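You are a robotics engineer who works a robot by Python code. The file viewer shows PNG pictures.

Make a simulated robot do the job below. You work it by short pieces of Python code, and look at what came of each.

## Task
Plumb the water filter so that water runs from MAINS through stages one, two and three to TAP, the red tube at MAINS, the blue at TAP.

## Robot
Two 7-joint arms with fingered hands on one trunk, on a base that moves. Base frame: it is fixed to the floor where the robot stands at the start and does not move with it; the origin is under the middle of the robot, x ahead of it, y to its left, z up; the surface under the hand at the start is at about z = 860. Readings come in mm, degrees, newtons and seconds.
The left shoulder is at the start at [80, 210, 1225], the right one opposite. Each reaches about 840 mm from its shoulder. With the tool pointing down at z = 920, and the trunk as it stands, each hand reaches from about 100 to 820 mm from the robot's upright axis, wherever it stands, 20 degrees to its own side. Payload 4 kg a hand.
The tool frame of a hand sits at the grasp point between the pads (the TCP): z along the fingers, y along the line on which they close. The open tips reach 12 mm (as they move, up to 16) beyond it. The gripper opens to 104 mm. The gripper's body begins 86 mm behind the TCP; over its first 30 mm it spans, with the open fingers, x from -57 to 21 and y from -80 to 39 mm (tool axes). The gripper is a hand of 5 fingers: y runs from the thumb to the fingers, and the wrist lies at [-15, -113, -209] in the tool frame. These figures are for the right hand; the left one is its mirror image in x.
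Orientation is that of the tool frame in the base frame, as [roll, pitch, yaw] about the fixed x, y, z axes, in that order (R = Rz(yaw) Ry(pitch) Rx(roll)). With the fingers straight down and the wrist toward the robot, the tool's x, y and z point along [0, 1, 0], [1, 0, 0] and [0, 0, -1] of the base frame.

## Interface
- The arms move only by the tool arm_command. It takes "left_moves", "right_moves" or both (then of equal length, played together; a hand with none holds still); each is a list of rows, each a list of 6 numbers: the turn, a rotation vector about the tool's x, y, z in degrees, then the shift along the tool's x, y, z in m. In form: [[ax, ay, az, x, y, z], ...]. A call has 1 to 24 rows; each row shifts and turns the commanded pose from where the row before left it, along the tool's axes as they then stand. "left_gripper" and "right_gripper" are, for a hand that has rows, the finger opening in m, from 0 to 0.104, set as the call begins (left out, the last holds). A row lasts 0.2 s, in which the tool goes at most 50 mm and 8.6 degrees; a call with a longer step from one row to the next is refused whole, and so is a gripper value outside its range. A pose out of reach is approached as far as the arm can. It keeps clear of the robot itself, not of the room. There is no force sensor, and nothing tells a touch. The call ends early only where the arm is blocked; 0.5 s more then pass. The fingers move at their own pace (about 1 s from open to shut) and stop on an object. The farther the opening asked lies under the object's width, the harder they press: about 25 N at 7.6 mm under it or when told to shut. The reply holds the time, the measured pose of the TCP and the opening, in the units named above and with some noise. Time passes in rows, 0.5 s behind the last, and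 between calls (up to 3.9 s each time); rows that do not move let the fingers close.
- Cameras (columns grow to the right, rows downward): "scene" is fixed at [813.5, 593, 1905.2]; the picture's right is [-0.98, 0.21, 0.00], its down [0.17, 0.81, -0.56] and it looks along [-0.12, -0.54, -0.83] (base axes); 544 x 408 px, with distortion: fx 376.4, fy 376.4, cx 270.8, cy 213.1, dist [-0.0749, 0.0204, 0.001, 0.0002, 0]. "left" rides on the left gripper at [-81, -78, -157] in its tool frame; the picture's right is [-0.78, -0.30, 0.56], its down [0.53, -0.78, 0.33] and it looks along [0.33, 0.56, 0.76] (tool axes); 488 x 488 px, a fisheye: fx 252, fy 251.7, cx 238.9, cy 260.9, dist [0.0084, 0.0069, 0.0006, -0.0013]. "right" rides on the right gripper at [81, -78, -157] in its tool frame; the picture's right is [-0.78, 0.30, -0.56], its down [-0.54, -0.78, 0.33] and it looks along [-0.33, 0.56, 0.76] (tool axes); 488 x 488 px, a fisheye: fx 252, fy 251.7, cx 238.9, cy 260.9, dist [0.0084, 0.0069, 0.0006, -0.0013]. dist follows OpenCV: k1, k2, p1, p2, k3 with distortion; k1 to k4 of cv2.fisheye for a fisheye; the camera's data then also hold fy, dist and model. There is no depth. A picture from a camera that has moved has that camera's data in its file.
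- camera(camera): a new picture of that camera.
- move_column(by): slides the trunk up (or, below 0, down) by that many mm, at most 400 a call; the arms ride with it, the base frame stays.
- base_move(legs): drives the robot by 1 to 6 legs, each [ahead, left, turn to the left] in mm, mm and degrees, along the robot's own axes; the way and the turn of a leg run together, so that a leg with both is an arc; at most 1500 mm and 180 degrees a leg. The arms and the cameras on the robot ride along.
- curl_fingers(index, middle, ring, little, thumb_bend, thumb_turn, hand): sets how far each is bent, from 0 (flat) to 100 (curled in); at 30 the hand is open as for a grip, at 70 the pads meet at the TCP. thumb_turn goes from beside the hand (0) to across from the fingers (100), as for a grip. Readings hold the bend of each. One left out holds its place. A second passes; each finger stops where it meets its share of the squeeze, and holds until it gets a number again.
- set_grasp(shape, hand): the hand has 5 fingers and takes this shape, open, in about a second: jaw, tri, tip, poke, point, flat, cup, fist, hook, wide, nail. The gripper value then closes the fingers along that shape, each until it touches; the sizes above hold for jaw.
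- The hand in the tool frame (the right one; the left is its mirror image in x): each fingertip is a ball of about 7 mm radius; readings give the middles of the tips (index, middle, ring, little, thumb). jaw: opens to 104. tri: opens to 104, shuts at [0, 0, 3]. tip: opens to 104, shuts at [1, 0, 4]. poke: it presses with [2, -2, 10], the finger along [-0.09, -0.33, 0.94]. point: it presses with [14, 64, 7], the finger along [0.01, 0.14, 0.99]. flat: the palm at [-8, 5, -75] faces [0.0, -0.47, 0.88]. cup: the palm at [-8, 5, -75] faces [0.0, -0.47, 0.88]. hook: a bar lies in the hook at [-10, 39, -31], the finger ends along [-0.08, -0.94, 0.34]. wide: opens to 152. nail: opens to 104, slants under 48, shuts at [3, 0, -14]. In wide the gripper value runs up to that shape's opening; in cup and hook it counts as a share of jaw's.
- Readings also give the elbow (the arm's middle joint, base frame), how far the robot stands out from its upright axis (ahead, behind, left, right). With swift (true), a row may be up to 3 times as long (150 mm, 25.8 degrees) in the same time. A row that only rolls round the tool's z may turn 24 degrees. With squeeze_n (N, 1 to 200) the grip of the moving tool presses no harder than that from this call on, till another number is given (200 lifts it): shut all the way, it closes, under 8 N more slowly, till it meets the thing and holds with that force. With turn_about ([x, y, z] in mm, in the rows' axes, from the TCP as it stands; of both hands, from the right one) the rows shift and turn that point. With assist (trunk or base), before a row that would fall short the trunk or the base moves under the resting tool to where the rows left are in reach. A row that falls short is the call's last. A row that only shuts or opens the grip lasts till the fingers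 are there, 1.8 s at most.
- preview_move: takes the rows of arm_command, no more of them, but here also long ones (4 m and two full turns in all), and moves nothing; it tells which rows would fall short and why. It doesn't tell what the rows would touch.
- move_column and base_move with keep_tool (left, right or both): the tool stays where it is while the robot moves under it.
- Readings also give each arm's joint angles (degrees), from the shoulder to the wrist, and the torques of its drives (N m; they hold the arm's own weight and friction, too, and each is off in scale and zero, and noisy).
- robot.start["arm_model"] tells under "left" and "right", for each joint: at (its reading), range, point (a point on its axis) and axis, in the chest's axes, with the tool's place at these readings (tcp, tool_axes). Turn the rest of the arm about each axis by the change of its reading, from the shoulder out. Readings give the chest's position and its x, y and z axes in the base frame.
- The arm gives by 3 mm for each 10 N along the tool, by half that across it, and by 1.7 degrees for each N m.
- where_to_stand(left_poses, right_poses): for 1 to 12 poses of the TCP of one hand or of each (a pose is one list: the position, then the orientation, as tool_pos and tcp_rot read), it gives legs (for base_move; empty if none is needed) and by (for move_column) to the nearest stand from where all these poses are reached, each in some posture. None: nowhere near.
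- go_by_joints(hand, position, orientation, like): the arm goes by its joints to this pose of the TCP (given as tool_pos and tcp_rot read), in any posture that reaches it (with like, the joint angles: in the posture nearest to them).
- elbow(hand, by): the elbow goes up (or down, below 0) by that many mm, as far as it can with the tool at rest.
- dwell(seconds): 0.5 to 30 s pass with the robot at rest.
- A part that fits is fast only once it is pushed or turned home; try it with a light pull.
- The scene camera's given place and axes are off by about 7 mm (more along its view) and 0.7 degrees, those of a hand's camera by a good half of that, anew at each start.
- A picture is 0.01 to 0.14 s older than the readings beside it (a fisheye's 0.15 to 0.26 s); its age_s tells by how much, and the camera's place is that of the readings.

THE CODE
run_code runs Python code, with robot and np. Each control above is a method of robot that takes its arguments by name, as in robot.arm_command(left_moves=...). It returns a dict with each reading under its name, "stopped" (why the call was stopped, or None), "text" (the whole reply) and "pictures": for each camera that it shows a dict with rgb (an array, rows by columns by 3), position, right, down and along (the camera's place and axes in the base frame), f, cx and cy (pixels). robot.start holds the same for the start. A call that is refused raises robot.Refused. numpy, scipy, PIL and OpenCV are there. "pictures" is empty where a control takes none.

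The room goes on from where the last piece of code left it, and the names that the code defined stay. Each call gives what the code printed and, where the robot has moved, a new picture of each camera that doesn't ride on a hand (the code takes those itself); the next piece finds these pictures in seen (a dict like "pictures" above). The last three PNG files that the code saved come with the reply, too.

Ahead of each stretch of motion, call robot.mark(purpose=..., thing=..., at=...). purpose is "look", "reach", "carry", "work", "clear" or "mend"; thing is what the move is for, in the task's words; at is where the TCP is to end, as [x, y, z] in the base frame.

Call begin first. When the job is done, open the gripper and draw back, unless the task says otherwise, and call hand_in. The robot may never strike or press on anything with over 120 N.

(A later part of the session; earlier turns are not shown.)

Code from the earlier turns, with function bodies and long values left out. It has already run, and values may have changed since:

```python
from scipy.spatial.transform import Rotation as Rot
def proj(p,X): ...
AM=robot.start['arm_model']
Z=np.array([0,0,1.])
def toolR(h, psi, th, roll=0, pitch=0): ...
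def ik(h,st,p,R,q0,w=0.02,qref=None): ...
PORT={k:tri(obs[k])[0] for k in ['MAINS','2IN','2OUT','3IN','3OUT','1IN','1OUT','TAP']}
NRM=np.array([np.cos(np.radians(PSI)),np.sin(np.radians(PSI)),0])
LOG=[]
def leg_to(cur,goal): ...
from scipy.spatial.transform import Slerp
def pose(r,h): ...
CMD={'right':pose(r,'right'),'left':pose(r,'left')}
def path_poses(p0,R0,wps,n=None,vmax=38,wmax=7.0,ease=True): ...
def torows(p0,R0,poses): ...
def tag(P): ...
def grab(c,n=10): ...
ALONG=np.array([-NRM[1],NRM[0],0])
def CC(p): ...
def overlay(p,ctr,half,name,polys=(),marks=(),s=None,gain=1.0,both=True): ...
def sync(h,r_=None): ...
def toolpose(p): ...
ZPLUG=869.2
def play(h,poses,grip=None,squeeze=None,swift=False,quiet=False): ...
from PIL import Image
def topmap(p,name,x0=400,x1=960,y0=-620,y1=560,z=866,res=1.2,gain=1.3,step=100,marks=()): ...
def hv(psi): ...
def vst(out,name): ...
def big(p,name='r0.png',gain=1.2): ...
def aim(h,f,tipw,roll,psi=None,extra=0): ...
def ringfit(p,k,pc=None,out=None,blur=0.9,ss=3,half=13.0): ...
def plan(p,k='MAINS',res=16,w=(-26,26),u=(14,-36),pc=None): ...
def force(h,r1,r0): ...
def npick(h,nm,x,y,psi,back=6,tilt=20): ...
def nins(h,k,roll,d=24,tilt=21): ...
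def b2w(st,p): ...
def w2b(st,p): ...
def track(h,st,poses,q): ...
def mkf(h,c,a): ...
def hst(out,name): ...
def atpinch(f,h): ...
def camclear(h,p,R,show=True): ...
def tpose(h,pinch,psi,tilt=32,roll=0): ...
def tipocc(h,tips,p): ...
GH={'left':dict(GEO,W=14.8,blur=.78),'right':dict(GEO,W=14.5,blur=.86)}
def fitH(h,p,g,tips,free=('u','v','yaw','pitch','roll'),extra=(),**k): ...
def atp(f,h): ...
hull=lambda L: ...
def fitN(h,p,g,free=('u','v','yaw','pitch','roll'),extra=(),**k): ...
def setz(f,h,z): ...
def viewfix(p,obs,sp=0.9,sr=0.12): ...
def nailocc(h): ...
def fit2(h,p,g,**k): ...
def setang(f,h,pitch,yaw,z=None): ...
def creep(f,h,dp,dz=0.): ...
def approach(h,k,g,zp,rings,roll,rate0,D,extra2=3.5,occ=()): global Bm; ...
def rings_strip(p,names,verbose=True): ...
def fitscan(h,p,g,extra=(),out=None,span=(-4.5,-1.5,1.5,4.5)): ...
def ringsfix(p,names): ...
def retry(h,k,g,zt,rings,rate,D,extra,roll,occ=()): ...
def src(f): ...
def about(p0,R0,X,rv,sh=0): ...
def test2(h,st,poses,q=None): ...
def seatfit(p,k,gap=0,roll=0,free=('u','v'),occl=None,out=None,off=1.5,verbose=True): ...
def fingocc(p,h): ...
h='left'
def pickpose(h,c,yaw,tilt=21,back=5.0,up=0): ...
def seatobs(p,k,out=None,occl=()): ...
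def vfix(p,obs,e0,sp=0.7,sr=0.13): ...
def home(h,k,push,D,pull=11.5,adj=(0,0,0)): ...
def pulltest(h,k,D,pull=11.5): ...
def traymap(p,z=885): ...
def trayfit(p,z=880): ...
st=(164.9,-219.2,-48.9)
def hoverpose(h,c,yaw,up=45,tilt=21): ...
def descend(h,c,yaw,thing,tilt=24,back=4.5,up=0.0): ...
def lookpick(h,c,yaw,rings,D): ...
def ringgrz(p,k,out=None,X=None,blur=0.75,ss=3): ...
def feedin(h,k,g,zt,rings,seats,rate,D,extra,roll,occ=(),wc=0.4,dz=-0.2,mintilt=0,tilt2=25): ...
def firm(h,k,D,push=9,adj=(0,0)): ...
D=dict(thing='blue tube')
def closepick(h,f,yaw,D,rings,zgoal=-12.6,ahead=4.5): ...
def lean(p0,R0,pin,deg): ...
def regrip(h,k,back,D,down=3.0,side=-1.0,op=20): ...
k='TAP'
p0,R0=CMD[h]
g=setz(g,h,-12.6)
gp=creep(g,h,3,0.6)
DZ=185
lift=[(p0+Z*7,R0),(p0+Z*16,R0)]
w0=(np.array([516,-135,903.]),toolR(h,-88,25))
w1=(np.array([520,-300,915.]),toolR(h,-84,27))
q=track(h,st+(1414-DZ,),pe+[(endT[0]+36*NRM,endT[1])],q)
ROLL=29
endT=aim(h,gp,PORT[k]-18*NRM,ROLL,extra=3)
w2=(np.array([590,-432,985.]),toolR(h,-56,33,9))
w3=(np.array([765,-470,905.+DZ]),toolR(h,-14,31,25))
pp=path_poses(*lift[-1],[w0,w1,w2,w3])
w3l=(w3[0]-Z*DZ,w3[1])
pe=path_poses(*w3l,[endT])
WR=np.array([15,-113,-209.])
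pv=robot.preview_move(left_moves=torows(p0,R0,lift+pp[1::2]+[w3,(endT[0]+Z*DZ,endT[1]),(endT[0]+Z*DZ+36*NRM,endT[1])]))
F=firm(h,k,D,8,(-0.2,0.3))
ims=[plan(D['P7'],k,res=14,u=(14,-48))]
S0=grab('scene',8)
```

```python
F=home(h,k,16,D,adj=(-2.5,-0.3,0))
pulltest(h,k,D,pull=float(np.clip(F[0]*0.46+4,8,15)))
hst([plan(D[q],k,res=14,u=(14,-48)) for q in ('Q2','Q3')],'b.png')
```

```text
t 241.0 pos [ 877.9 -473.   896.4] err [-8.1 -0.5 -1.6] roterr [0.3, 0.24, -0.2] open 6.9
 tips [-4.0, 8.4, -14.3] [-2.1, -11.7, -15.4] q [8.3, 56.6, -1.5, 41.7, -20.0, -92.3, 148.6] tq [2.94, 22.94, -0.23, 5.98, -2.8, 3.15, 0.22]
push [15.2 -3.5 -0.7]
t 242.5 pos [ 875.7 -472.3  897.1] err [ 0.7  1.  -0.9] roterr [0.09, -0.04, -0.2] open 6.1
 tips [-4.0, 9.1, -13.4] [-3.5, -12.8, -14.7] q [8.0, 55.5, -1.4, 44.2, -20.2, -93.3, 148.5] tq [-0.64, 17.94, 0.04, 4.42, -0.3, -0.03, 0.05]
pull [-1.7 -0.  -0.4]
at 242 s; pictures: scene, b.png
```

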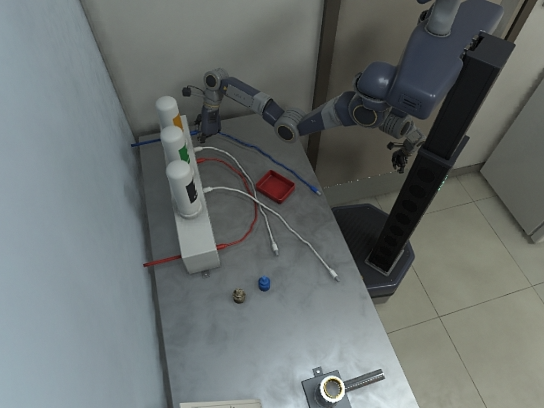

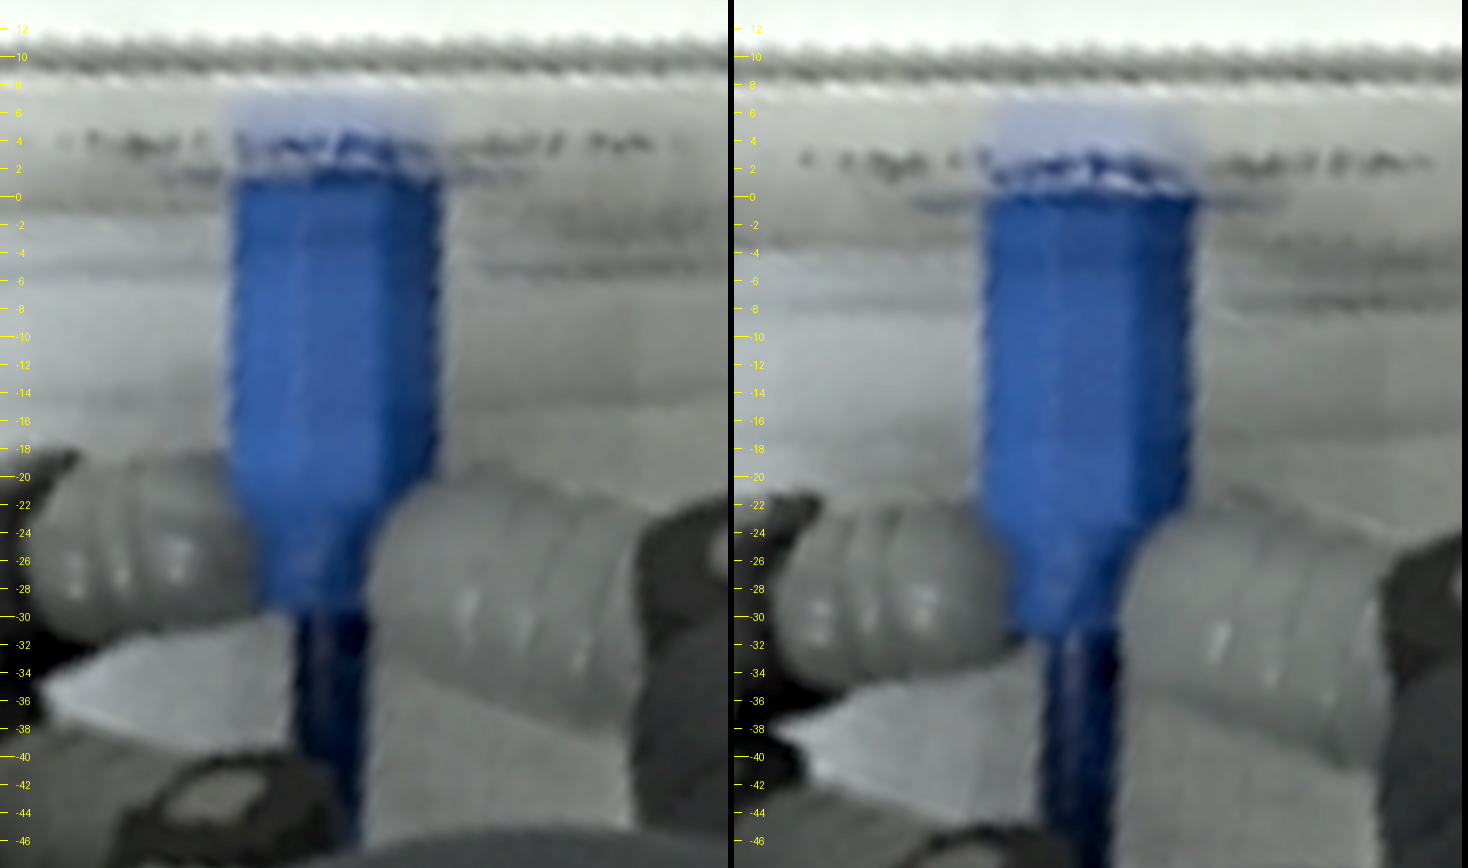

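```python
p0,R0=CMD[h]
r=play(h,[(p0-NRM*d,R0) for d in (1.5,2.5,2.5)]);D['Q3']=grab(h,4);print('pull',force(h,r,D['rfree2']))
hst([plan(D['Q3'],k,res=14,u=(14,-48))],'b.png')
hh='right'
PK=[npick(hh,'W1L',683,42,93,4.5,23),npick(hh,'W2L',528,168,113,4.5,25),npick(hh,'BlueL',498,-147,117,4.5,25)]
INS=[nins(hh,q,4,d,t_) for q in ('2IN','2OUT','3OUT') for d,t_ in ((28,15),)]
for stC in ((170,14,26,1350),(170,-20,30,1350),(170,-20,30,1400)):
    print(stC)
    for n,p,R in PK+INS:
        res=[]
        for q0 in (AM[hh]['at'],[37,29,-48,97,34,-76,-44],[60,-30,-20,110,20,-60,-100],[0,50,-50,50,70,-80,-130]):
            q,e,pts=ik(hh,stC,p,R,q0);res.append((round(e),q.round().astype(int).tolist(),round(np.linalg.norm(pts[5]-pts[1])),pts[3].round().tolist()))
        print('  ',n,min(res,key=lambda x:(x[0],np.abs(x[1]).max())))
eul=lambda p,R:list(map(float,p))+list(map(float,Rot.from_matrix(R).as_euler('xyz',degrees=True)))
print(robot.where_to_stand(right_poses=[eul(p,R) for n,p,R in PK+INS])['text'])
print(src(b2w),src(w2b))
```

```text
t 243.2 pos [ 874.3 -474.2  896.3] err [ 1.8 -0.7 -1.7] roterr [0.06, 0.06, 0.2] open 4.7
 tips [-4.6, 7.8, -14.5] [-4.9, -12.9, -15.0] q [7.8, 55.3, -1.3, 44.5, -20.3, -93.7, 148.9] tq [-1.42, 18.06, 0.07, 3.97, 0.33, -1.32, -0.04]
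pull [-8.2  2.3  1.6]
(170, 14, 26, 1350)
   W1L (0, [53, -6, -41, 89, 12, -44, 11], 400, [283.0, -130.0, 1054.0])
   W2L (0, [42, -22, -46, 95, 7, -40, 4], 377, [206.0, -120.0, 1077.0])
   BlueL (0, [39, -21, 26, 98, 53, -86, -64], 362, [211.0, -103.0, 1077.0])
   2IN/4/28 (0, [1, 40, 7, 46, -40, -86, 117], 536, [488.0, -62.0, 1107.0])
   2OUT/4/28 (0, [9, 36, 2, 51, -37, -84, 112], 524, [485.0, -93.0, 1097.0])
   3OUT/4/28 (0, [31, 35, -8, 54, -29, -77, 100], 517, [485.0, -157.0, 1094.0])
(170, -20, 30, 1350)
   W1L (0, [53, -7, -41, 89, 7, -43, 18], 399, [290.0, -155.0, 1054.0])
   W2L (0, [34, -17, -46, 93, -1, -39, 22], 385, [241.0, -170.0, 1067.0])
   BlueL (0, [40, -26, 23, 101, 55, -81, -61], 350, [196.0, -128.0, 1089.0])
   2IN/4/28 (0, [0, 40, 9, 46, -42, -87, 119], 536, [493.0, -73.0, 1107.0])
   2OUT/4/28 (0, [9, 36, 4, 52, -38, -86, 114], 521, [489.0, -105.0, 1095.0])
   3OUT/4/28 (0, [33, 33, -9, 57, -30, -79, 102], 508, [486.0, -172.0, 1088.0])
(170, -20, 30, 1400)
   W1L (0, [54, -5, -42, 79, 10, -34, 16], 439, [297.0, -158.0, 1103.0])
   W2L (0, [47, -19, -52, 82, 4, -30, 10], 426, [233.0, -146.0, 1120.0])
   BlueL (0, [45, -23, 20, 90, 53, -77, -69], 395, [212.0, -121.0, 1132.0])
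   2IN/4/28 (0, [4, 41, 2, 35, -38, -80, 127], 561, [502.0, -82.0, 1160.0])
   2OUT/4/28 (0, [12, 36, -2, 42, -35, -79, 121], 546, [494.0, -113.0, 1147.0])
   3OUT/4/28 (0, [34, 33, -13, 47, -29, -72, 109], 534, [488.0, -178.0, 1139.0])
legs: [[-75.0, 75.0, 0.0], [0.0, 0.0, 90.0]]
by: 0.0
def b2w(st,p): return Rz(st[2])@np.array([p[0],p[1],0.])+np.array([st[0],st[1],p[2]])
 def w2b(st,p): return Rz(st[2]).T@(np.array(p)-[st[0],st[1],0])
at 243 s; pictures: scene, b.png
```

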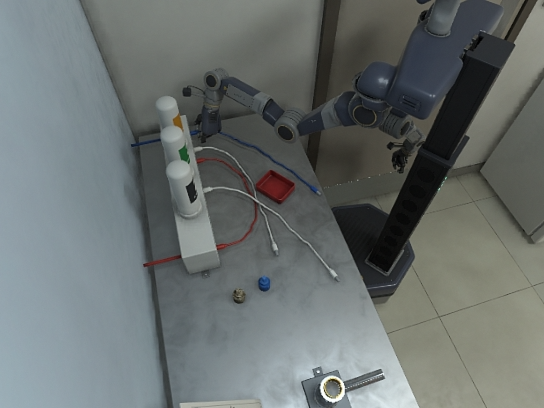

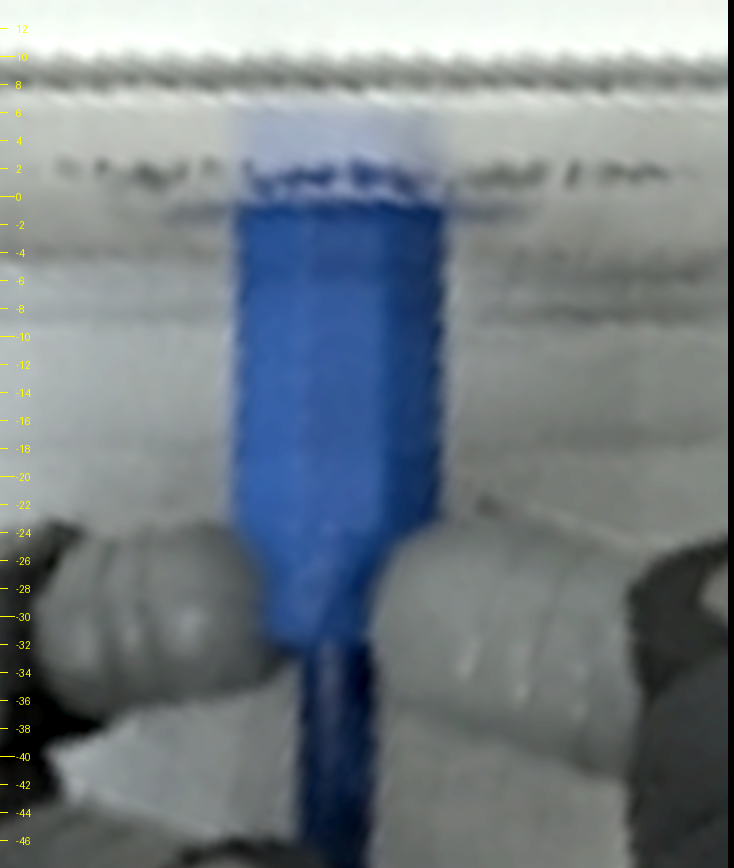

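```python
h='left';p0,R0=CMD[h]
rel_=[(p0+NRM*3.5,R0),(p0+NRM*3.5,R0),(p0+NRM*2-R0[:,2]*8,R0)]
up=(p0-R0[:,2]*50-NRM*10,R0);rest=(np.array([625,-355,985.]),toolR(h,-45,20,12))
pp=path_poses(*rel_[-1],[up,rest]);print(len(pp),[(p+R@WR).round().tolist() for p,R in pp[::2]])
pv=robot.preview_move(left_moves=torows(p0,R0,rel_+pp));print(pv['text'][:100])
q=track(h,st+(1230,),pp,np.array(LOG[-1]['left_joint angles']))
if 'every row' in pv['text']:
    robot.mark(purpose='clear',thing='blue tube: let go of the seated plug and draw back',at=rest[0].round().tolist())
    r=play(h,rel_+pp,grip=22);print(r['left_elbow'],r['stands out'])
```

```text
12 [[764.0, -485.0, 1130.0], [724.0, -464.0, 1159.0], [673.0, -435.0, 1175.0], [621.0, -406.0, 1186.0], [569.0, -376.0, 1193.0], [524.0, -350.0, 1196.0]]
every row is in reach
left fingertips at the last pose, as now bent (base frame): [[630.0, -347.0, 9
0 [ 863. -466.  914.] e 0 [  7.  55.   1.  48. -22. -96. 146.] elb [ 547. -296. 1042.] wr [ 764. -485. 1130.]
3 [ 802. -436.  953.] e 0 [  -0.   45.    8.   74.  -31. -108.  129.] elb [ 503. -290. 1005.] wr [ 698. -450. 1168.]
6 [ 730. -401.  974.] e 0 [ -11.   36.   17.   97.  -39. -114.  103.] elb [ 449. -279.  975.] wr [ 621. -406. 1186.]
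8 [ 679. -379.  982.] e 2 [ -24.   31.   27.  110.  -45. -115.   86.] elb [ 406. -272.  963.] wr [ 569. -376. 1193.]
9 [ 653. -367.  984.] e 1 [ -33.   28.   34.  117.  -48. -115.   78.] elb [ 382. -267.  959.] wr [ 542. -361. 1195.]
11 [ 625. -355.  985.] e 0 [ -47.   28.   46.  123.  -53. -113.   69.] elb [ 348. -264.  959.] wr [ 514. -345. 1196.]
Traceback (most recent call last):
  File "code175", line 9, in <module>
    r=play(h,rel_+pp,grip=22);print(r['left_elbow'],r['stands out'])
  File "code41", line 20, in play
    p,R=pose(r,h)
        ~~~~^^^^^
  File "code9", line 6, in pose
    def pose(r,h): return np.array(r[h+'_tool_pos'],float),eul(r[h+'_tcp_rot'])
                                                           ~~~^^^^^^^^^^^^^^^^^
TypeError: <lambda>() missing 1 required positional argument: 'R'
at 247 s; pictures: scene
```

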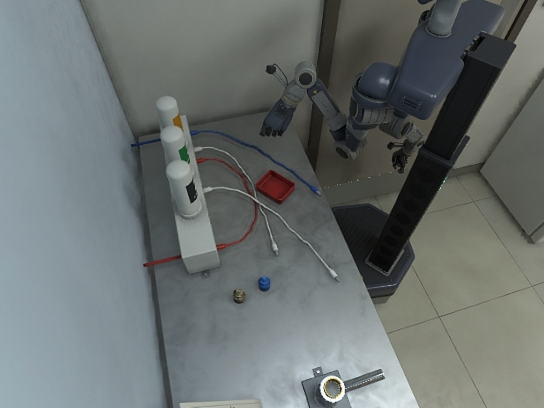

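```python
def eul(a): return Rot.from_euler('xyz',a,degrees=True).as_matrix()
r=LOG[-1];print(r['stopped'],r['left_tool_pos'],r['left_elbow'],r['stands out'],r['robot x, y, heading'],r['chest position'])
print(np.degrees(Rot.from_matrix(pose(r,'left')[1]@CMD['left'][1].T).as_rotvec()))
robot.mark(purpose='reach',thing='first white tube: its left plug (bring the right arm to it)',at=[683,38,905])
r=robot.move_column(by=150);LOG.append(r);print(r['stopped'],r['chest position'],r['left_tool_pos'],r['right_tool_pos'])
cur_=r['robot x, y, heading'];mid=(150,-120,-10);goal=(166,-20,30)
legs=[leg_to(cur_,mid),leg_to(mid,goal)];print(legs)
r=robot.base_move(legs=legs);LOG.append(r);print(r['t'],r['stopped'],r['robot x, y, heading'],r['left_tool_pos'],r['right_tool_pos'],r['right_tcp_rot'],r['right_joint angles'],r['right_elbow'],r['stands out'])
```

```text
None [623.6, -356.4, 984.3] [354.9, -254.4, 955.5] [413.0, 270.0, 319.0, 361.0] [164.9, -219.2, -48.9] [168.2, -217.0, 1229.0]
[-0.1 -0.1  0.2]
None [169.9, -216.1, 1377.5] [622.2, -357.4, 1133.7] [-16.8, -421.7, 675.0]
[[-62.94983448656379, 80.59512515790571, 38.9], [33.80405861738021, 97.67389976715673, 40.0]]
253.4 None [168.1, -16.4, 29.9] [396.4, 402.2, 1133.8] [336.2, -239.2, 675.9] [-153.9, 0.1, 74.9] [84.3, -25.6, 15.0, 68.3, 24.2, -39.1, -71.1] [263.3, -40.0, 1116.5] [414.0, 270.0, 320.0, 361.0]
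at 253 s; pictures: scene
```

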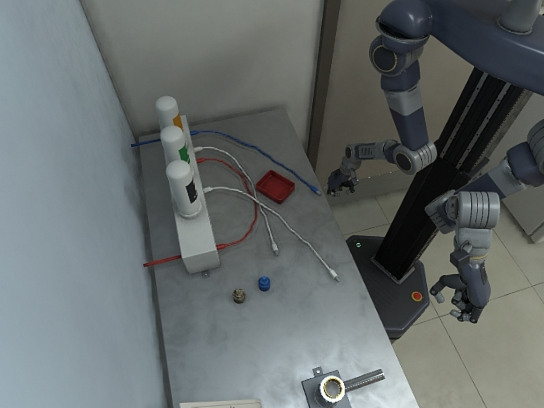

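```python
h='right';sync('right');sync('left');p0,R0=CMD[h];st=(168.1,-16.4,29.9);TZ=1378
S0=grab('scene',8);pcS=CC(S0)
cW=np.array([683,42,ZPLUG]);yW=93
hov=hoverpose(h,cW,yW,tilt=23);tg=pickpose(h,cW,yW,tilt=23)
cands={'direct':[(np.array([375,-190,830.]),toolR(h,80,8,20)),(np.array([440,-130,945.]),toolR(h,85,16,12)),(np.array([570,-30,955.]),toolR(h,90,21,4)),hov],
 'out':[(np.array([375,-290,830.]),toolR(h,70,8,20)),(np.array([450,-260,950.]),toolR(h,70,16,12)),(np.array([590,-90,960.]),toolR(h,85,21,4)),hov]}
for nm,W in cands.items():
    pp=path_poses(p0,R0,W);pv=robot.preview_move(right_moves=torows(p0,R0,pp+[tg]));print(nm,len(pp),pv['text'][:300])
    q=track(h,st+(TZ,),pp,np.array(LOG[-1]['right_joint angles']))
overlay(S0,proj(pcS,cW),14,'a.png',marks=[proj(pcS,cW),proj(pcS,cW+26*hv(yW))],s=16,gain=1.1)
```

```text
direct 18 every row is in reach
right fingertips at the last pose, as now bent (base frame): [[705.0, 39.0, 870.0], [683.0, 15.0, 898.0], [681.0, -3.0, 898.0], [680.0, -16.0, 900.0], [665.0, 36.0, 871.0]]
0 [ 338. -236.  689.] e 0 [ 81. -28.  15.  72.  24. -41. -67.] elb [ 246.  -34. 1122.] wr [ 322. -250.  927.]
3 [ 360. -207.  785.] e 0 [ 76. -40.  13.  97.  28. -53. -58.] elb [ 197.   -5. 1162.] wr [ 326. -236. 1019.]
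6 [ 398. -167.  891.] e 0 [ 74. -51.  10. 119.  32. -63. -50.] elb [ 165.   12. 1203.] wr [ 340. -216. 1117.]
9 [ 459. -114.  948.] e 0 [ 72. -52.  -2. 129.  28. -65. -39.] elb [ 152.    7. 1211.] wr [ 379. -184. 1161.]
12 [553. -42. 955.] e 0 [ 72. -42. -27. 122.  12. -60. -20.] elb [ 174.  -24. 1166.] wr [ 456. -128. 1155.]
15 [640.  20. 926.] e 0 [ 75. -24. -47. 104.   7. -52.  -3.] elb [ 233.  -74. 1110.] wr [ 534.  -78. 1116.]
17 [669.  40. 903.] e 0 [ 74. -15. -54.  95.   7. -47.   6.] elb [ 264. -108. 1092.] wr [ 561.  -62. 1090.]
out 21 every row is in reach
right fingertips at the last pose, as now bent (base frame): [[706.0, 39.0, 869.0], [683.0, 15.0, 898.0], [681.0, -4.0, 898.0], [680.0, -17.0, 900.0], [666.0, 36.0, 871.0]]
0 [ 337. -246.  688.] e 0 [ 81. -26.  17.  71.  25. -42. -68.] elb [ 250.  -39. 1118.] wr [ 321. -259.  926.]
3 [ 358. -284.  780.] e 0 [ 75. -28.  25.  91.  30. -61. -59.] elb [ 233.  -41. 1123.] wr [ 321. -308. 1015.]
6 [ 398. -285.  884.] e 0 [ 72. -30.  29. 110.  36. -77. -48.] elb [ 221.  -41. 1128.] wr [ 333. -319. 1111.]
9 [ 460. -253.  952.] e 0 [ 67. -31.  25. 122.  40. -81. -34.] elb [ 208.  -48. 1132.] wr [ 368. -300. 1167.]
12 [ 531. -173.  958.] e 0 [ 61. -33.   5. 124.  31. -71. -21.] elb [ 185.  -64. 1138.] wr [ 430. -238. 1164.]
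15 [598. -78. 959.] e 0 [ 56. -27. -16. 119.  17. -62.  -5.] elb [ 199.  -97. 1120.] wr [ 491. -160. 1156.]
18 [652.   9. 922.] e 0 [ 53. -15. -33. 102.   8. -51.  10.] elb [ 247. -132. 1093.] wr [ 544.  -88. 1112.]
20 [669.  40. 903.] e 0 [ 51. -10. -38.  95.   7. -46.  16.] elb [ 272. -146. 1086.] wr [ 561.  -62. 1090.]
at 253 s; pictures: scene, a.png
```

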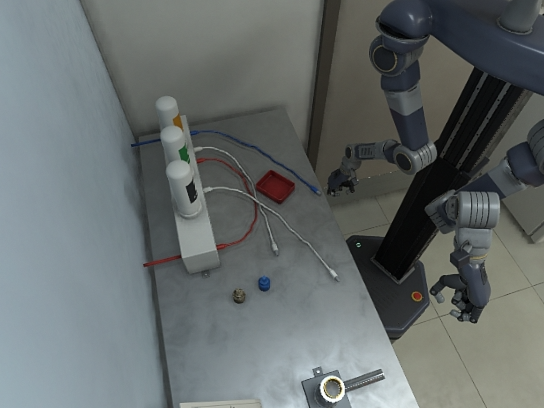

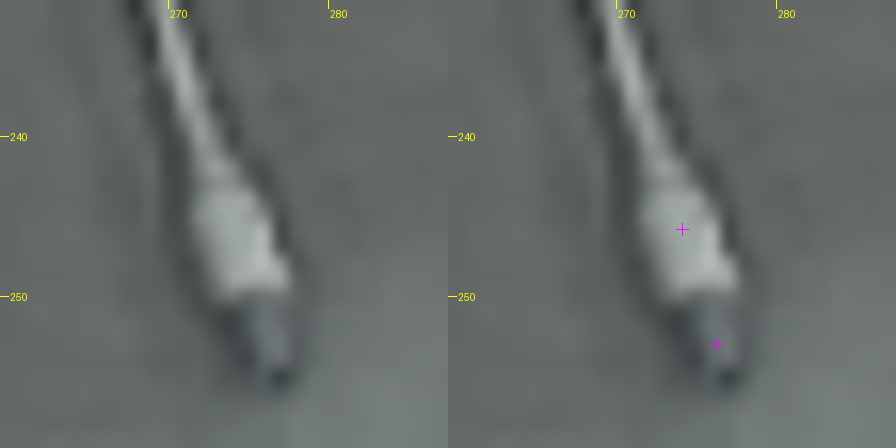

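```python
cW=np.array([683,45,ZPLUG]);hov=hoverpose(h,cW,yW,tilt=23);W=cands['direct'][:3]+[hov];pp=path_poses(p0,R0,W)
robot.mark(purpose='reach',thing='first white tube: its left plug',at=hov[0].round().tolist())
r=play(h,pp+[pp[-1]],grip=22);print(r['right_elbow'],r['chest position'])
H2=grab(h,6);print(toolpose(H2)[0]-CMD[h][0])
def tablefit(p,h,c,yaw,out=None,dvs=(-3,0,3),dus=(0,)):
    pc=CC(p);best=None
    for dv in dvs:
      for du in dus:
        o_=[];c0=np.array(c)+dv*hv(yaw+90)+du*hv(yaw)
        cc,Rp,s=fitq(pc,c0,(yaw,0,22.5),free=('u','v','yaw'),G=dict(GH[h]),out=o_,occl=fingocc(p,h),nit=9,verbose=False)
        if best is None or s['cost']<best[1]['cost']: best=(cc,s,o_)
    cc,s,o_=best;o=pc['position'];cc=o+(cc-o)*(ZPLUG-o[2])/(cc[2]-o[2])
    if out is not None: out+=o_
    print(' table fit',cc,'yaw %.1f cost %.1f'%(s['yaw'],s['cost']));return cc,s['yaw']
out=[];cH,yH=tablefit(H2,h,cW,yW,out)
big(H2,'a.png');Image.fromarray(out[0]).save('b.png')
```

```text
t 257.8 pos [671.5  44.5 900.4] err [ 2.2  1.9 -2.5] roterr [-0.4, 0.07, -0.26] open 22.0
 tips [1.7, 18.4, -14.3] [2.4, -19.2, -14.8] q [90.0, -25.5, -59.6, 95.0, 5.7, -46.9, -8.0] tq [-0.12, -3.05, -2.69, 6.58, 0.26, 0.74, -0.14]
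[262.5, -47.1, 1111.3] [171.7, -15.0, 1377.3]
[-0.2  2.8 -1.7]
 table fit [681.8  47.7 869.2] yaw 92.6 cost 17.1
at 258 s; pictures: scene, a.png, b.png
```

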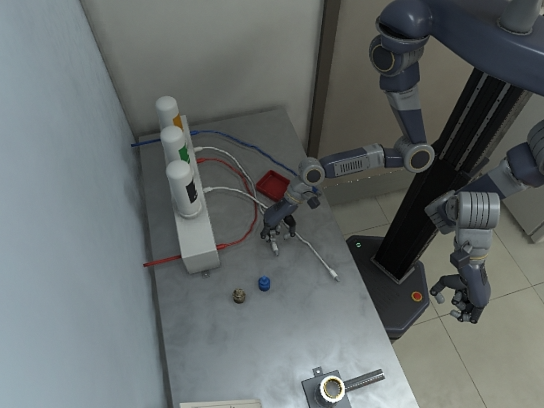

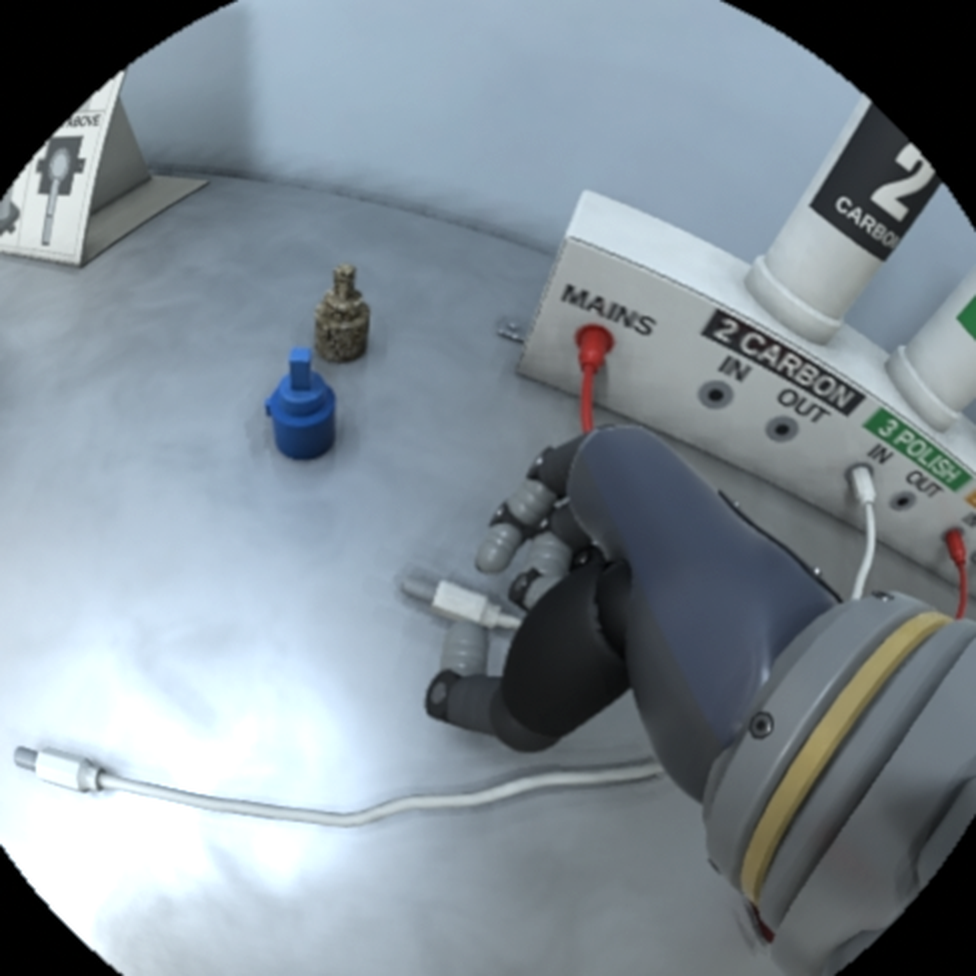

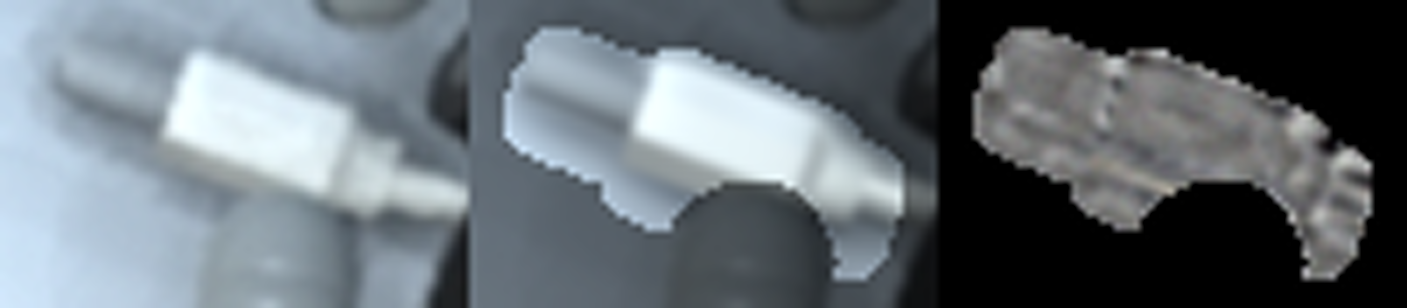

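```python
RG=('2IN','2OUT','3OUT')
ob=[(q,ringfit(H2,q),0.3) for q in RG];viewfix(H2,ob,sp=1.0,sr=0.15)
t,R=toolpose(H2);print(t-CMD[h][0],np.degrees(Rot.from_matrix(R@CMD[h][1].T).as_rotvec()).round(2).tolist())
cW,yW=tablefit(H2,h,cH,yH,dvs=(0,))
CMD[h]=(t,Slerp([0,1],Rot.from_matrix([R,CMD[h][1]]))(0.4).as_matrix());D=dict(thing='first white tube')
def lookpick(h,c,yaw,rings,D):
    G1=grab(h,6);out=[]
    ob=[(q,ringfit(G1,q),0.3) for q in rings]
    if ob: viewfix(G1,ob,sp=0.9,sr=0.15)
    t,R=toolpose(G1);print('tool-cmd',(t-CMD[h][0]).round(1))
    c2,y2=tablefit(G1,h,c,yaw,out,dvs=(-2.5,0,2.5))
    f=mkf(h,R.T@(c2-t),R.T@hv(y2));print('plug',c2,y2,'in tool',f[0],'pinch',atpinch(f,h),'yaw %.1f pitch %.1f'%(f[2]['yaw'],f[2]['pitch']))
    D['G1']=G1;D['o1']=out;return f,y2
descend(h,cW,yW,'first white tube: its left plug',tilt=22)
f,y2=lookpick(h,cW,yW,RG,D)
Image.fromarray(D['o1'][0]).save('b.png')
```

```text
ring 2IN px [-0.3, 0.15] mm (in,left,up) [-0.1, 0.26, -0.35] view [0.79, -0.37, -0.5]
 ring 2OUT px [0.01, 0.2] mm (in,left,up) [-0.18, -0.11, -0.17] view [0.73, -0.49, -0.46]
 ring 3OUT px [0.53, 0.55] mm (in,left,up) [-0.88, -0.87, 0.22] view [0.6, -0.71, -0.38]
 view e [0.67, -0.54, -0.2, 0.02, -0.01, 0.06] res 1.2
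[ 0.5  2.4 -1.9] [-0.24, 0.02, -0.11]
 table fit [682.5  47.4 869.2] yaw 93.5 cost 15.9
t 259.2 pos [684.7  44.9 857.7] err [ 1.1 -1.1 -0.1] roterr [0.29, 0.11, -0.31] open 22.0
 tips [1.7, 18.4, -14.3] [2.4, -19.2, -14.8] q [90.1, -17.1, -64.4, 84.2, 8.9, -39.9, -2.9] tq [-0.1, -1.61, -2.32, 6.09, 0.33, 0.79, -0.1]
 ring 2IN px [1.49, 0.75] mm (in,left,up) [-0.67, -1.79, 0.43] view [0.82, -0.4, -0.41]
 ring 2OUT px [1.44, 0.84] mm (in,left,up) [-0.98, -1.78, 0.57] view [0.75, -0.54, -0.38]
 ring 3OUT px [1.45, 0.92] mm (in,left,up) [-1.67, -1.79, 1.11] view [0.6, -0.74, -0.3]
 view e [0.45, 0.61, -0.3, 0.11, 0.01, 0.19] res 0.5
tool-cmd [ 1.1 -1.5  0.7]
 table fit [683.4  46.5 869.2] yaw 94.1 cost 24.7
plug [683.4  46.5 869.2] 94.08436162245305 in tool [ 6.  -1.2 -9.1] pinch [  2.6  -1.1 -10.5] yaw 0.7 pitch -22.4
at 259 s; pictures: scene, b.png
```

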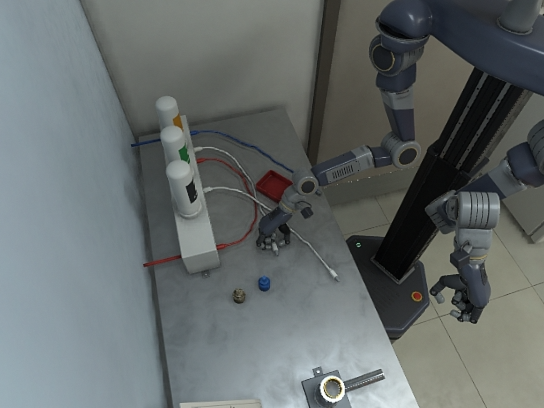

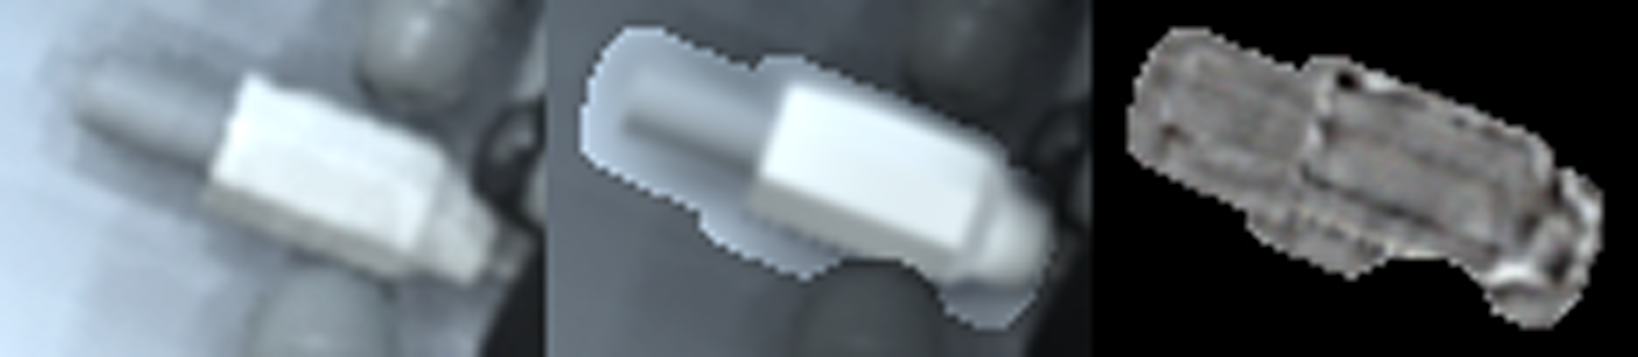

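```python
g,zt=closepick(h,f,y2,D,RG)
Image.fromarray(D['o2'][0]).save('b.png')
k='2IN';CMD[h]=(CMD[h][0]+0.7*D['bias'],CMD[h][1]);p0,R0=CMD[h]
gp=creep(g,h,6,0.8);gp=setang(gp,h,gp[2]['pitch'],gp[2]['yaw']+2.5)
end=aim(h,gp,PORT[k]-16*NRM,2,extra=6);print(end[0],'tilt',np.degrees(np.arcsin(end[1][:,2]@NRM)))
lift=[(p0+Z*7,R0),(p0+Z*16,R0)]
W=[(np.array([735,40,922.]),toolR(h,72,27)),(np.array([795,-8,930.]),toolR(h,34,26)),end]
pp=path_poses(*lift[-1],W);print(len(pp),[p.round().tolist() for p,R in pp])
pv=robot.preview_move(right_moves=torows(p0,R0,lift+pp+[(end[0]+35*NRM,end[1])]));print(pv['text'][:100])
q=track(h,st+(TZ,),pp,np.array(LOG[-1]['right_joint angles']))
```

```text
down 2.0 back -0.0 side -0.4
t 260.8 pos [683.6  44.6 855.5] err [ 0.4 -1.4 -0.3] roterr [0.19, 0.2, -0.2] open 10.5
 tips [2.6, 12.3, -12.6] [3.5, -14.2, -15.5] q [89.7, -16.8, -64.1, 83.9, 9.5, -39.9, -3.4] tq [-0.37, -1.5, -2.0, 6.13, 0.23, 0.63, -0.16]
force [-1.5 -0.9  0.7]
 ring 2IN px [-0.01, 1.41] mm (in,left,up) [-0.92, -0.67, -1.19] view [0.82, -0.4, -0.41]
 ring 2OUT px [0.17, 1.3] mm (in,left,up) [-1.03, -0.82, -0.92] view [0.76, -0.54, -0.37]
 ring 3OUT px [0.59, 1.06] mm (in,left,up) [-1.4, -1.1, -0.09] view [0.6, -0.74, -0.29]
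 view e [0.91, 0.11, 0.46, 0.1, -0.1, 0.07] res 1.1
tool-cmd [ 0.7 -1.6 -0. ]
 fit {'u': (0.01, 0.03), 'v': (0.38, 0.06), 'yaw': (0.68, 0.23), 'roll': (6.08, 0.56)} rms 3.76 it 5 c [  7.2  -1.3 -10.8]
 fit {'u': (-0.08, 0.04), 'v': (-0.07, 0.06), 'yaw': (1.75, 0.21), 'roll': (5.83, 0.54)} rms 3.70 it 5 c [  7.2  -1.1 -10.9]
 fit {'u': (-0.02, 0.03), 'v': (0.22, 0.06), 'yaw': (0.95, 0.22), 'roll': (6.05, 0.52)} rms 3.84 it 5 c [  7.4  -1.5 -11.4]
 fit {'u': (-0.02, 0.04), 'v': (0.1, 0.06), 'yaw': (1.29, 0.21), 'roll': (6.09, 0.53)} rms 3.84 it 5 c [  7.4  -1.4 -11.4]
 fit {'u': (-0.12, 0.03), 'v': (0.24, 0.07), 'yaw': (0.67, 0.24), 'roll': (50.65, 0.58)} rms 3.70 it 5 c [  6.9  -0.9 -10.3]
zt -13.4 c [  7.5  -1.5 -11.4] pinch [  2.6  -1.5 -13.4] yaw 0.7
[823.7 -57.2 894.8] tilt 22.428344202822945
16 [[690.0, 45.0, 879.0], [701.0, 44.0, 892.0], [716.0, 43.0, 910.0], [730.0, 41.0, 920.0], [743.0, 38.0, 924.0], [755.0, 32.0, 926.0], [766.0, 23.0, 928.0], [777.0, 13.0, 929.0], [786.0, 3.0, 930.0], [794.0, -7.0, 930.0], [801.0, -16.0, 928.0], [808.0, -26.0, 923.0], [814.0, -36.0, 916.0], [819.0, -46.0, 906.0], [822.0, -54.0, 899.0], [824.0, -57.0, 895.0]]
every row is in reach
right fingertips at the last pose, as now bent (base frame): [[857.0, -67.0, 9
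0 [690.  45. 879.] e 0 [ 89. -14. -68.  87.   6. -42.   7.] elb [ 283. -101. 1089.] wr [ 579.  -52. 1066.]
3 [730.  41. 920.] e 0 [103. -13. -86.  90. -12. -45.  38.] elb [ 299.  -98. 1087.] wr [ 592.  -31. 1101.]
4 [743.  38. 924.] e 13 [107. -18. -89.  88. -21. -44.  44.] elb [ 299.  -72. 1094.] wr [ 593.  -13. 1104.]
5 [755.  32. 926.] e 46 [107. -23. -90.  87. -30. -43.  50.] elb [ 294.  -50. 1102.] wr [ 587.   15. 1106.]
6 [766.  23. 928.] e 72 [107. -27. -90.  86. -38. -43.  57.] elb [ 289.  -32. 1110.] wr [ 582.   36. 1108.]
7 [777.  13. 929.] e 96 [107. -30. -90.  84. -47. -43.  64.] elb [ 286.  -17. 1119.] wr [ 578.   55. 1110.]
8 [786.   3. 930.] e 118 [107. -33. -90.  82. -55. -44.  72.] elb [ 283.   -5. 1126.] wr [ 573.   73. 1111.]
9 [794.  -7. 930.] e 139 [107. -35. -90.  81. -63. -45.  80.] elb [ 281.    6. 1134.] wr [ 568.   90. 1111.]
10 [801. -16. 928.] e 163 [107. -38. -90.  79. -69. -47.  86.] elb [ 278.   16. 1142.] wr [ 563.  107. 1112.]
11 [808. -26. 923.] e 187 [107. -40. -90.  76. -75. -50.  93.] elb [ 277.   24. 1148.] wr [ 558.  123. 1109.]
12 [814. -36. 916.] e 210 [107. -41. -90.  73. -79. -52. 100.] elb [ 275.   29. 1152.] wr [ 551.  137. 1103.]
13 [819. -46. 906.] e 234 [107. -42. -90.  70. -83. -55. 106.] elb [ 275.   32. 1155.] wr [ 545.  150. 1096.]
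14 [822. -54. 899.] e 250 [107. -42. -90.  68. -85. -56. 110.] elb [ 274.   33. 1157.] wr [ 540.  158. 1090.]
15 [824. -57. 895.] e 258 [107. -42. -90.  67. -86. -57. 112.] elb [ 274.   34. 1157.] wr [ 537.  162. 1087.]
at 261 s; pictures: scene, b.png
```

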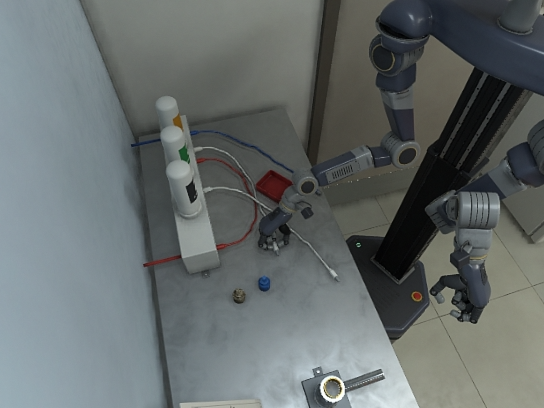

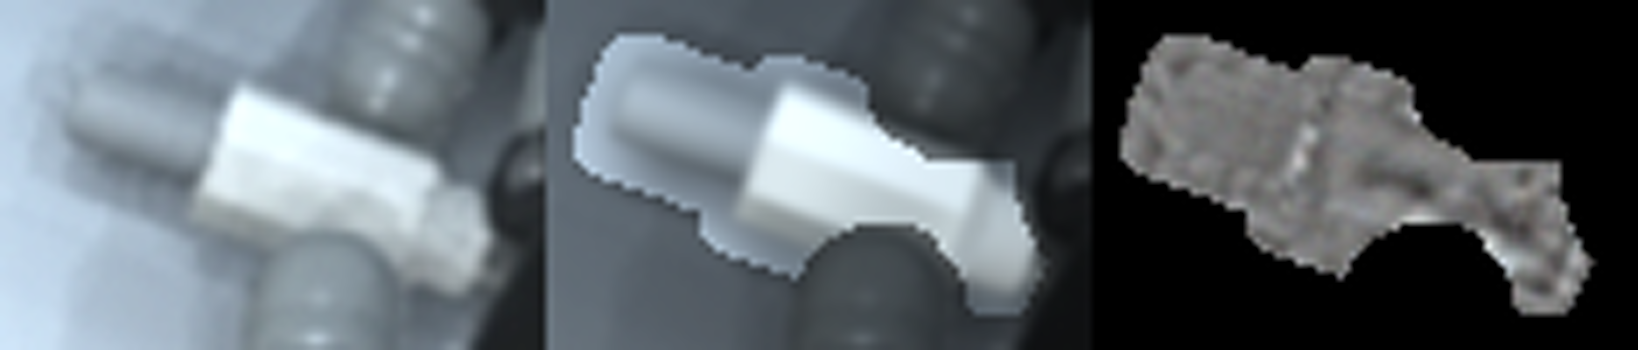

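```python
robot.mark(purpose='carry',thing='first white tube: its left plug to 2 IN',at=end[0].round().tolist())
r=play(h,lift+pp+[pp[-1]])
if not r['stopped'] and r['right_opening']>7:
    ok=feedin(h,k,gp,-12.5,['2IN','2OUT','3OUT'],[],0.8,D,2.5,2,wc=0.35);print(ok)
    vst(D['out'],'a.png');hst([plan(D[q],k,res=10,u=(14,-56)) for q in ('P2','P3','P4') if q in D],'b.png')
```

```text
t 266.3 pos [825.  -57.5 895.1] err [ 1.3 -0.3  0.3] roterr [0.09, 0.32, -0.06] open 10.4
 tips [2.6, 12.3, -12.6] [3.5, -14.2, -15.5] q [14.6, 31.7, -25.2, 52.2, -26.9, -87.3, 135.4] tq [-0.11, 10.46, -0.08, 5.74, -1.01, -0.19, -0.17]
 scan [[-18.3, 8.7], [-15.3, 8.4], [-12.3, 8.8], [-9.3, 9.7]] pitch -15.5 yaw 0.4 at pinch [ 2.6  0.8 -7.7]
 z: table -12.5 fingers -11.7 scan -7.7 -> -11.9 pinch [  2.6  -1.1 -11.9]
 second look: dyaw -0.27 dpitch 1.0 pinch [  2.6  -1.2 -11.8]
  ring 2IN (in,left) [-0.9, -0.0] misfit 0.06 [-26.  -6. 127.] cam out 27
  ring 2OUT (in,left) [-0.9, 0.3] misfit 0.04 [-22. -15. 152.] cam out 27
  ring 3OUT (in,left) [-1.05, -1.9] misfit 0.13 [-26.  -5. 155.] cam out 27
 cmd-picture [ 0.1 -0.5 -0.2]
 view e [0.72, -0.36, -0.25, 0.08, -0.04, 0.06] prior [0.04, -0.17, -0.08]
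  tip rel port (in,left,up) [-15.52, -1.19, -0.11] yaw -2.8 pitch 7.5
camera (in,left,up of 1IN) [  8. 344. 168.] clear 69.2
t 268.3 pos [840.2 -55.8 899.3] err [-1.2  0.   2.1] roterr [-0.0, -0.02, 0.11] open 9.7
 tips [2.3, 10.9, -13.7] [1.9, -14.2, -15.2] q [14.9, 38.2, -26.1, 44.8, -21.6, -87.2, 129.0] tq [-1.09, 11.76, 0.06, 5.58, -0.89, -0.24, -0.1]
 fit {'u': (-0.61, 0.06), 'v': (0.31, 0.05), 'yaw': (2.39, 0.31)} rms 3.84 it 5 c [  6.6  -1.  -11. ]
 slip 0.6 [-0.5  0.8  0.9]
t 269.4 pos [845.9 -55.8 899.1] err [-2.4 -0.5 -0.3] roterr [-0.02, 0.16, 0.19] open 9.7
 tips [2.9, 12.1, -13.8] [1.5, -14.3, -15.0] q [16.0, 33.6, -27.8, 49.8, -26.9, -83.2, 135.9] tq [-0.87, 12.69, -0.39, 6.31, -1.34, 0.65, -0.01]
[3.9 1.  0. ]
True
at 269 s; pictures: scene, a.png, b.png
```

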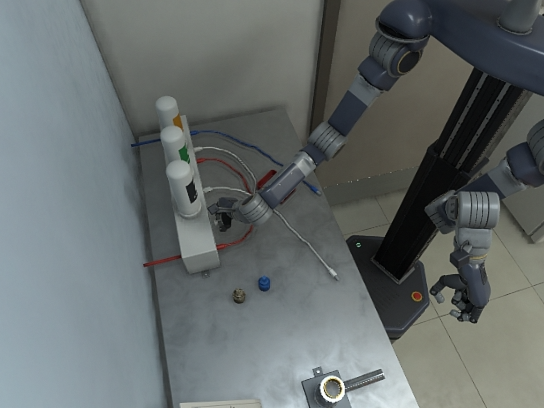

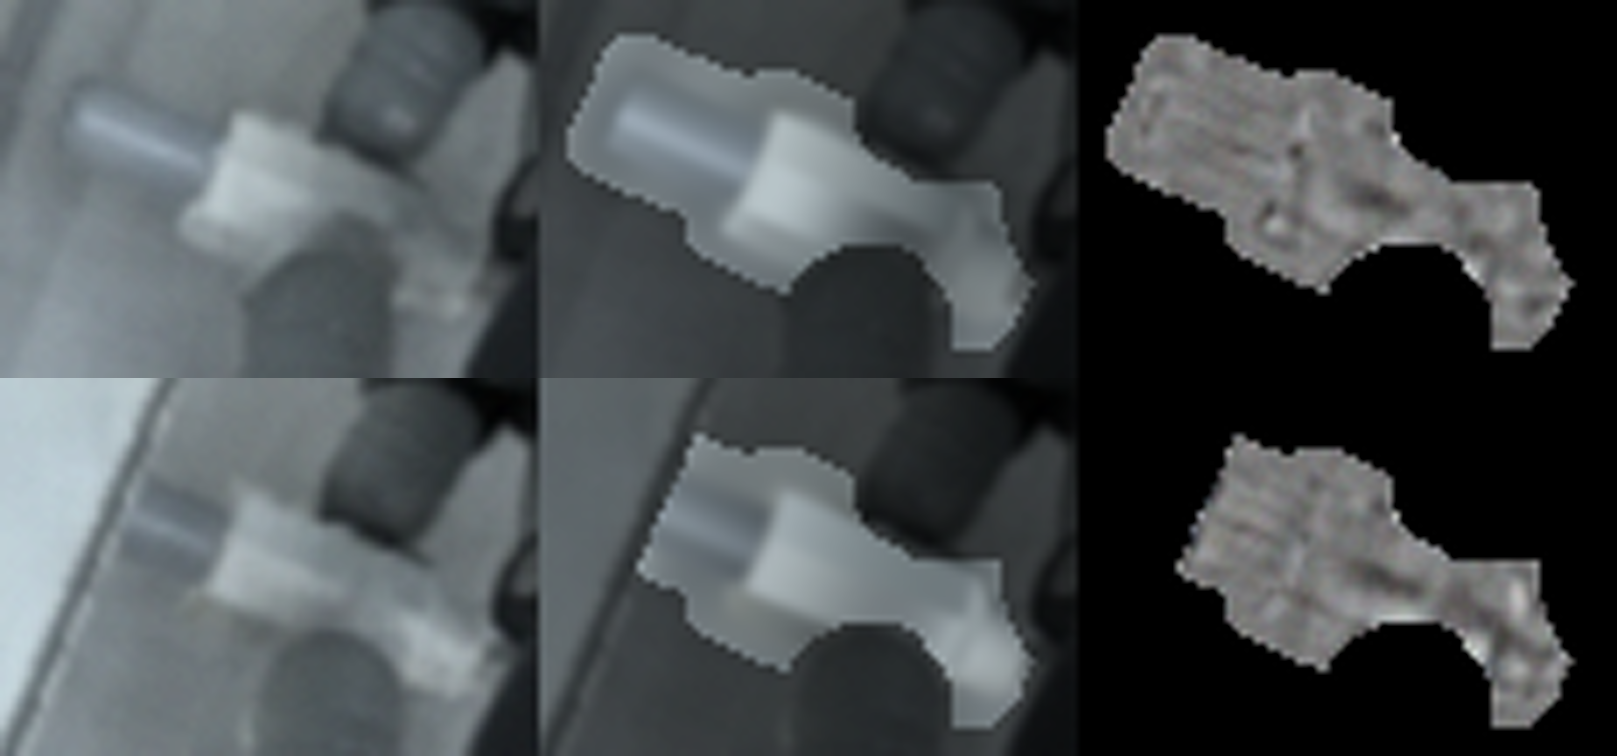

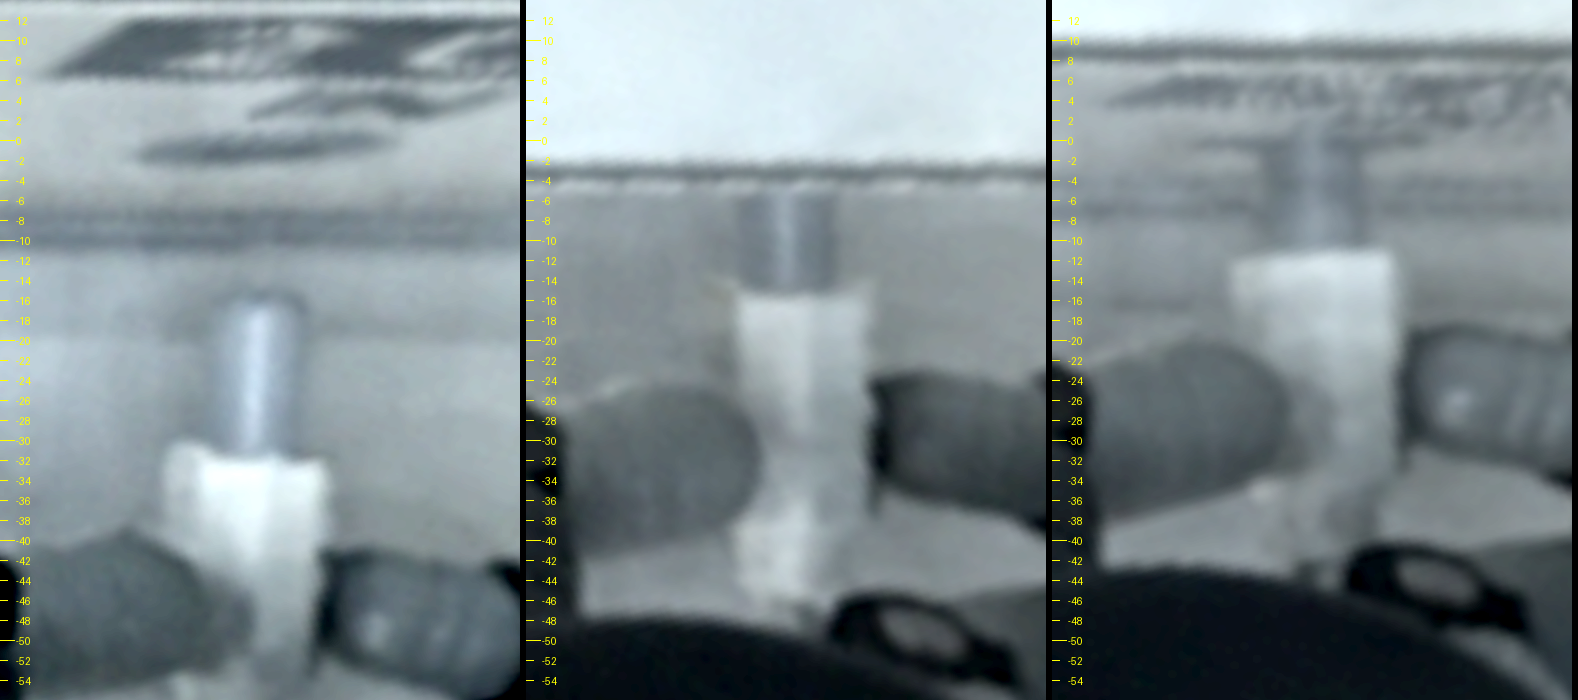

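```python
F=firm(h,k,D,8,(1.1,-0.5))
ims=[plan(D['P7'],k,res=14,u=(14,-48))]
if 4<F[0]<13:
    regrip(h,k,16.5,D,down=2.5,side=-0.7);ims.append(plan(D['Q1'],k,res=14,u=(14,-48)))
hst(ims,'b.png');big(D['Q1'],'a.png',gain=1.0)
```

```text
t 270.8 pos [852.  -54.2 899.9] err [-4.1 -0.6  1. ] roterr [-0.03, 0.26, 0.19] open 8.9
 tips [3.4, 11.0, -13.4] [1.3, -12.7, -15.0] q [15.5, 35.0, -27.6, 47.5, -26.5, -82.3, 136.1] tq [-0.86, 15.93, -0.08, 6.88, -1.57, 1.31, 0.05]
firm [7.3 1.5 0.4]
t 272.7 pos [838.1 -55.  894.9] err [-1.5 -0.9 -1.5] roterr [0.07, 0.07, 0.23] open 19.9
 tips [3.0, 16.7, -12.9] [2.4, -17.8, -14.8] q [15.9, 32.2, -27.9, 51.3, -27.5, -83.5, 136.2] tq [-0.66, 11.69, 0.35, 5.25, -0.95, -0.18, -0.11]
at 273 s; pictures: scene, b.png, a.png
```

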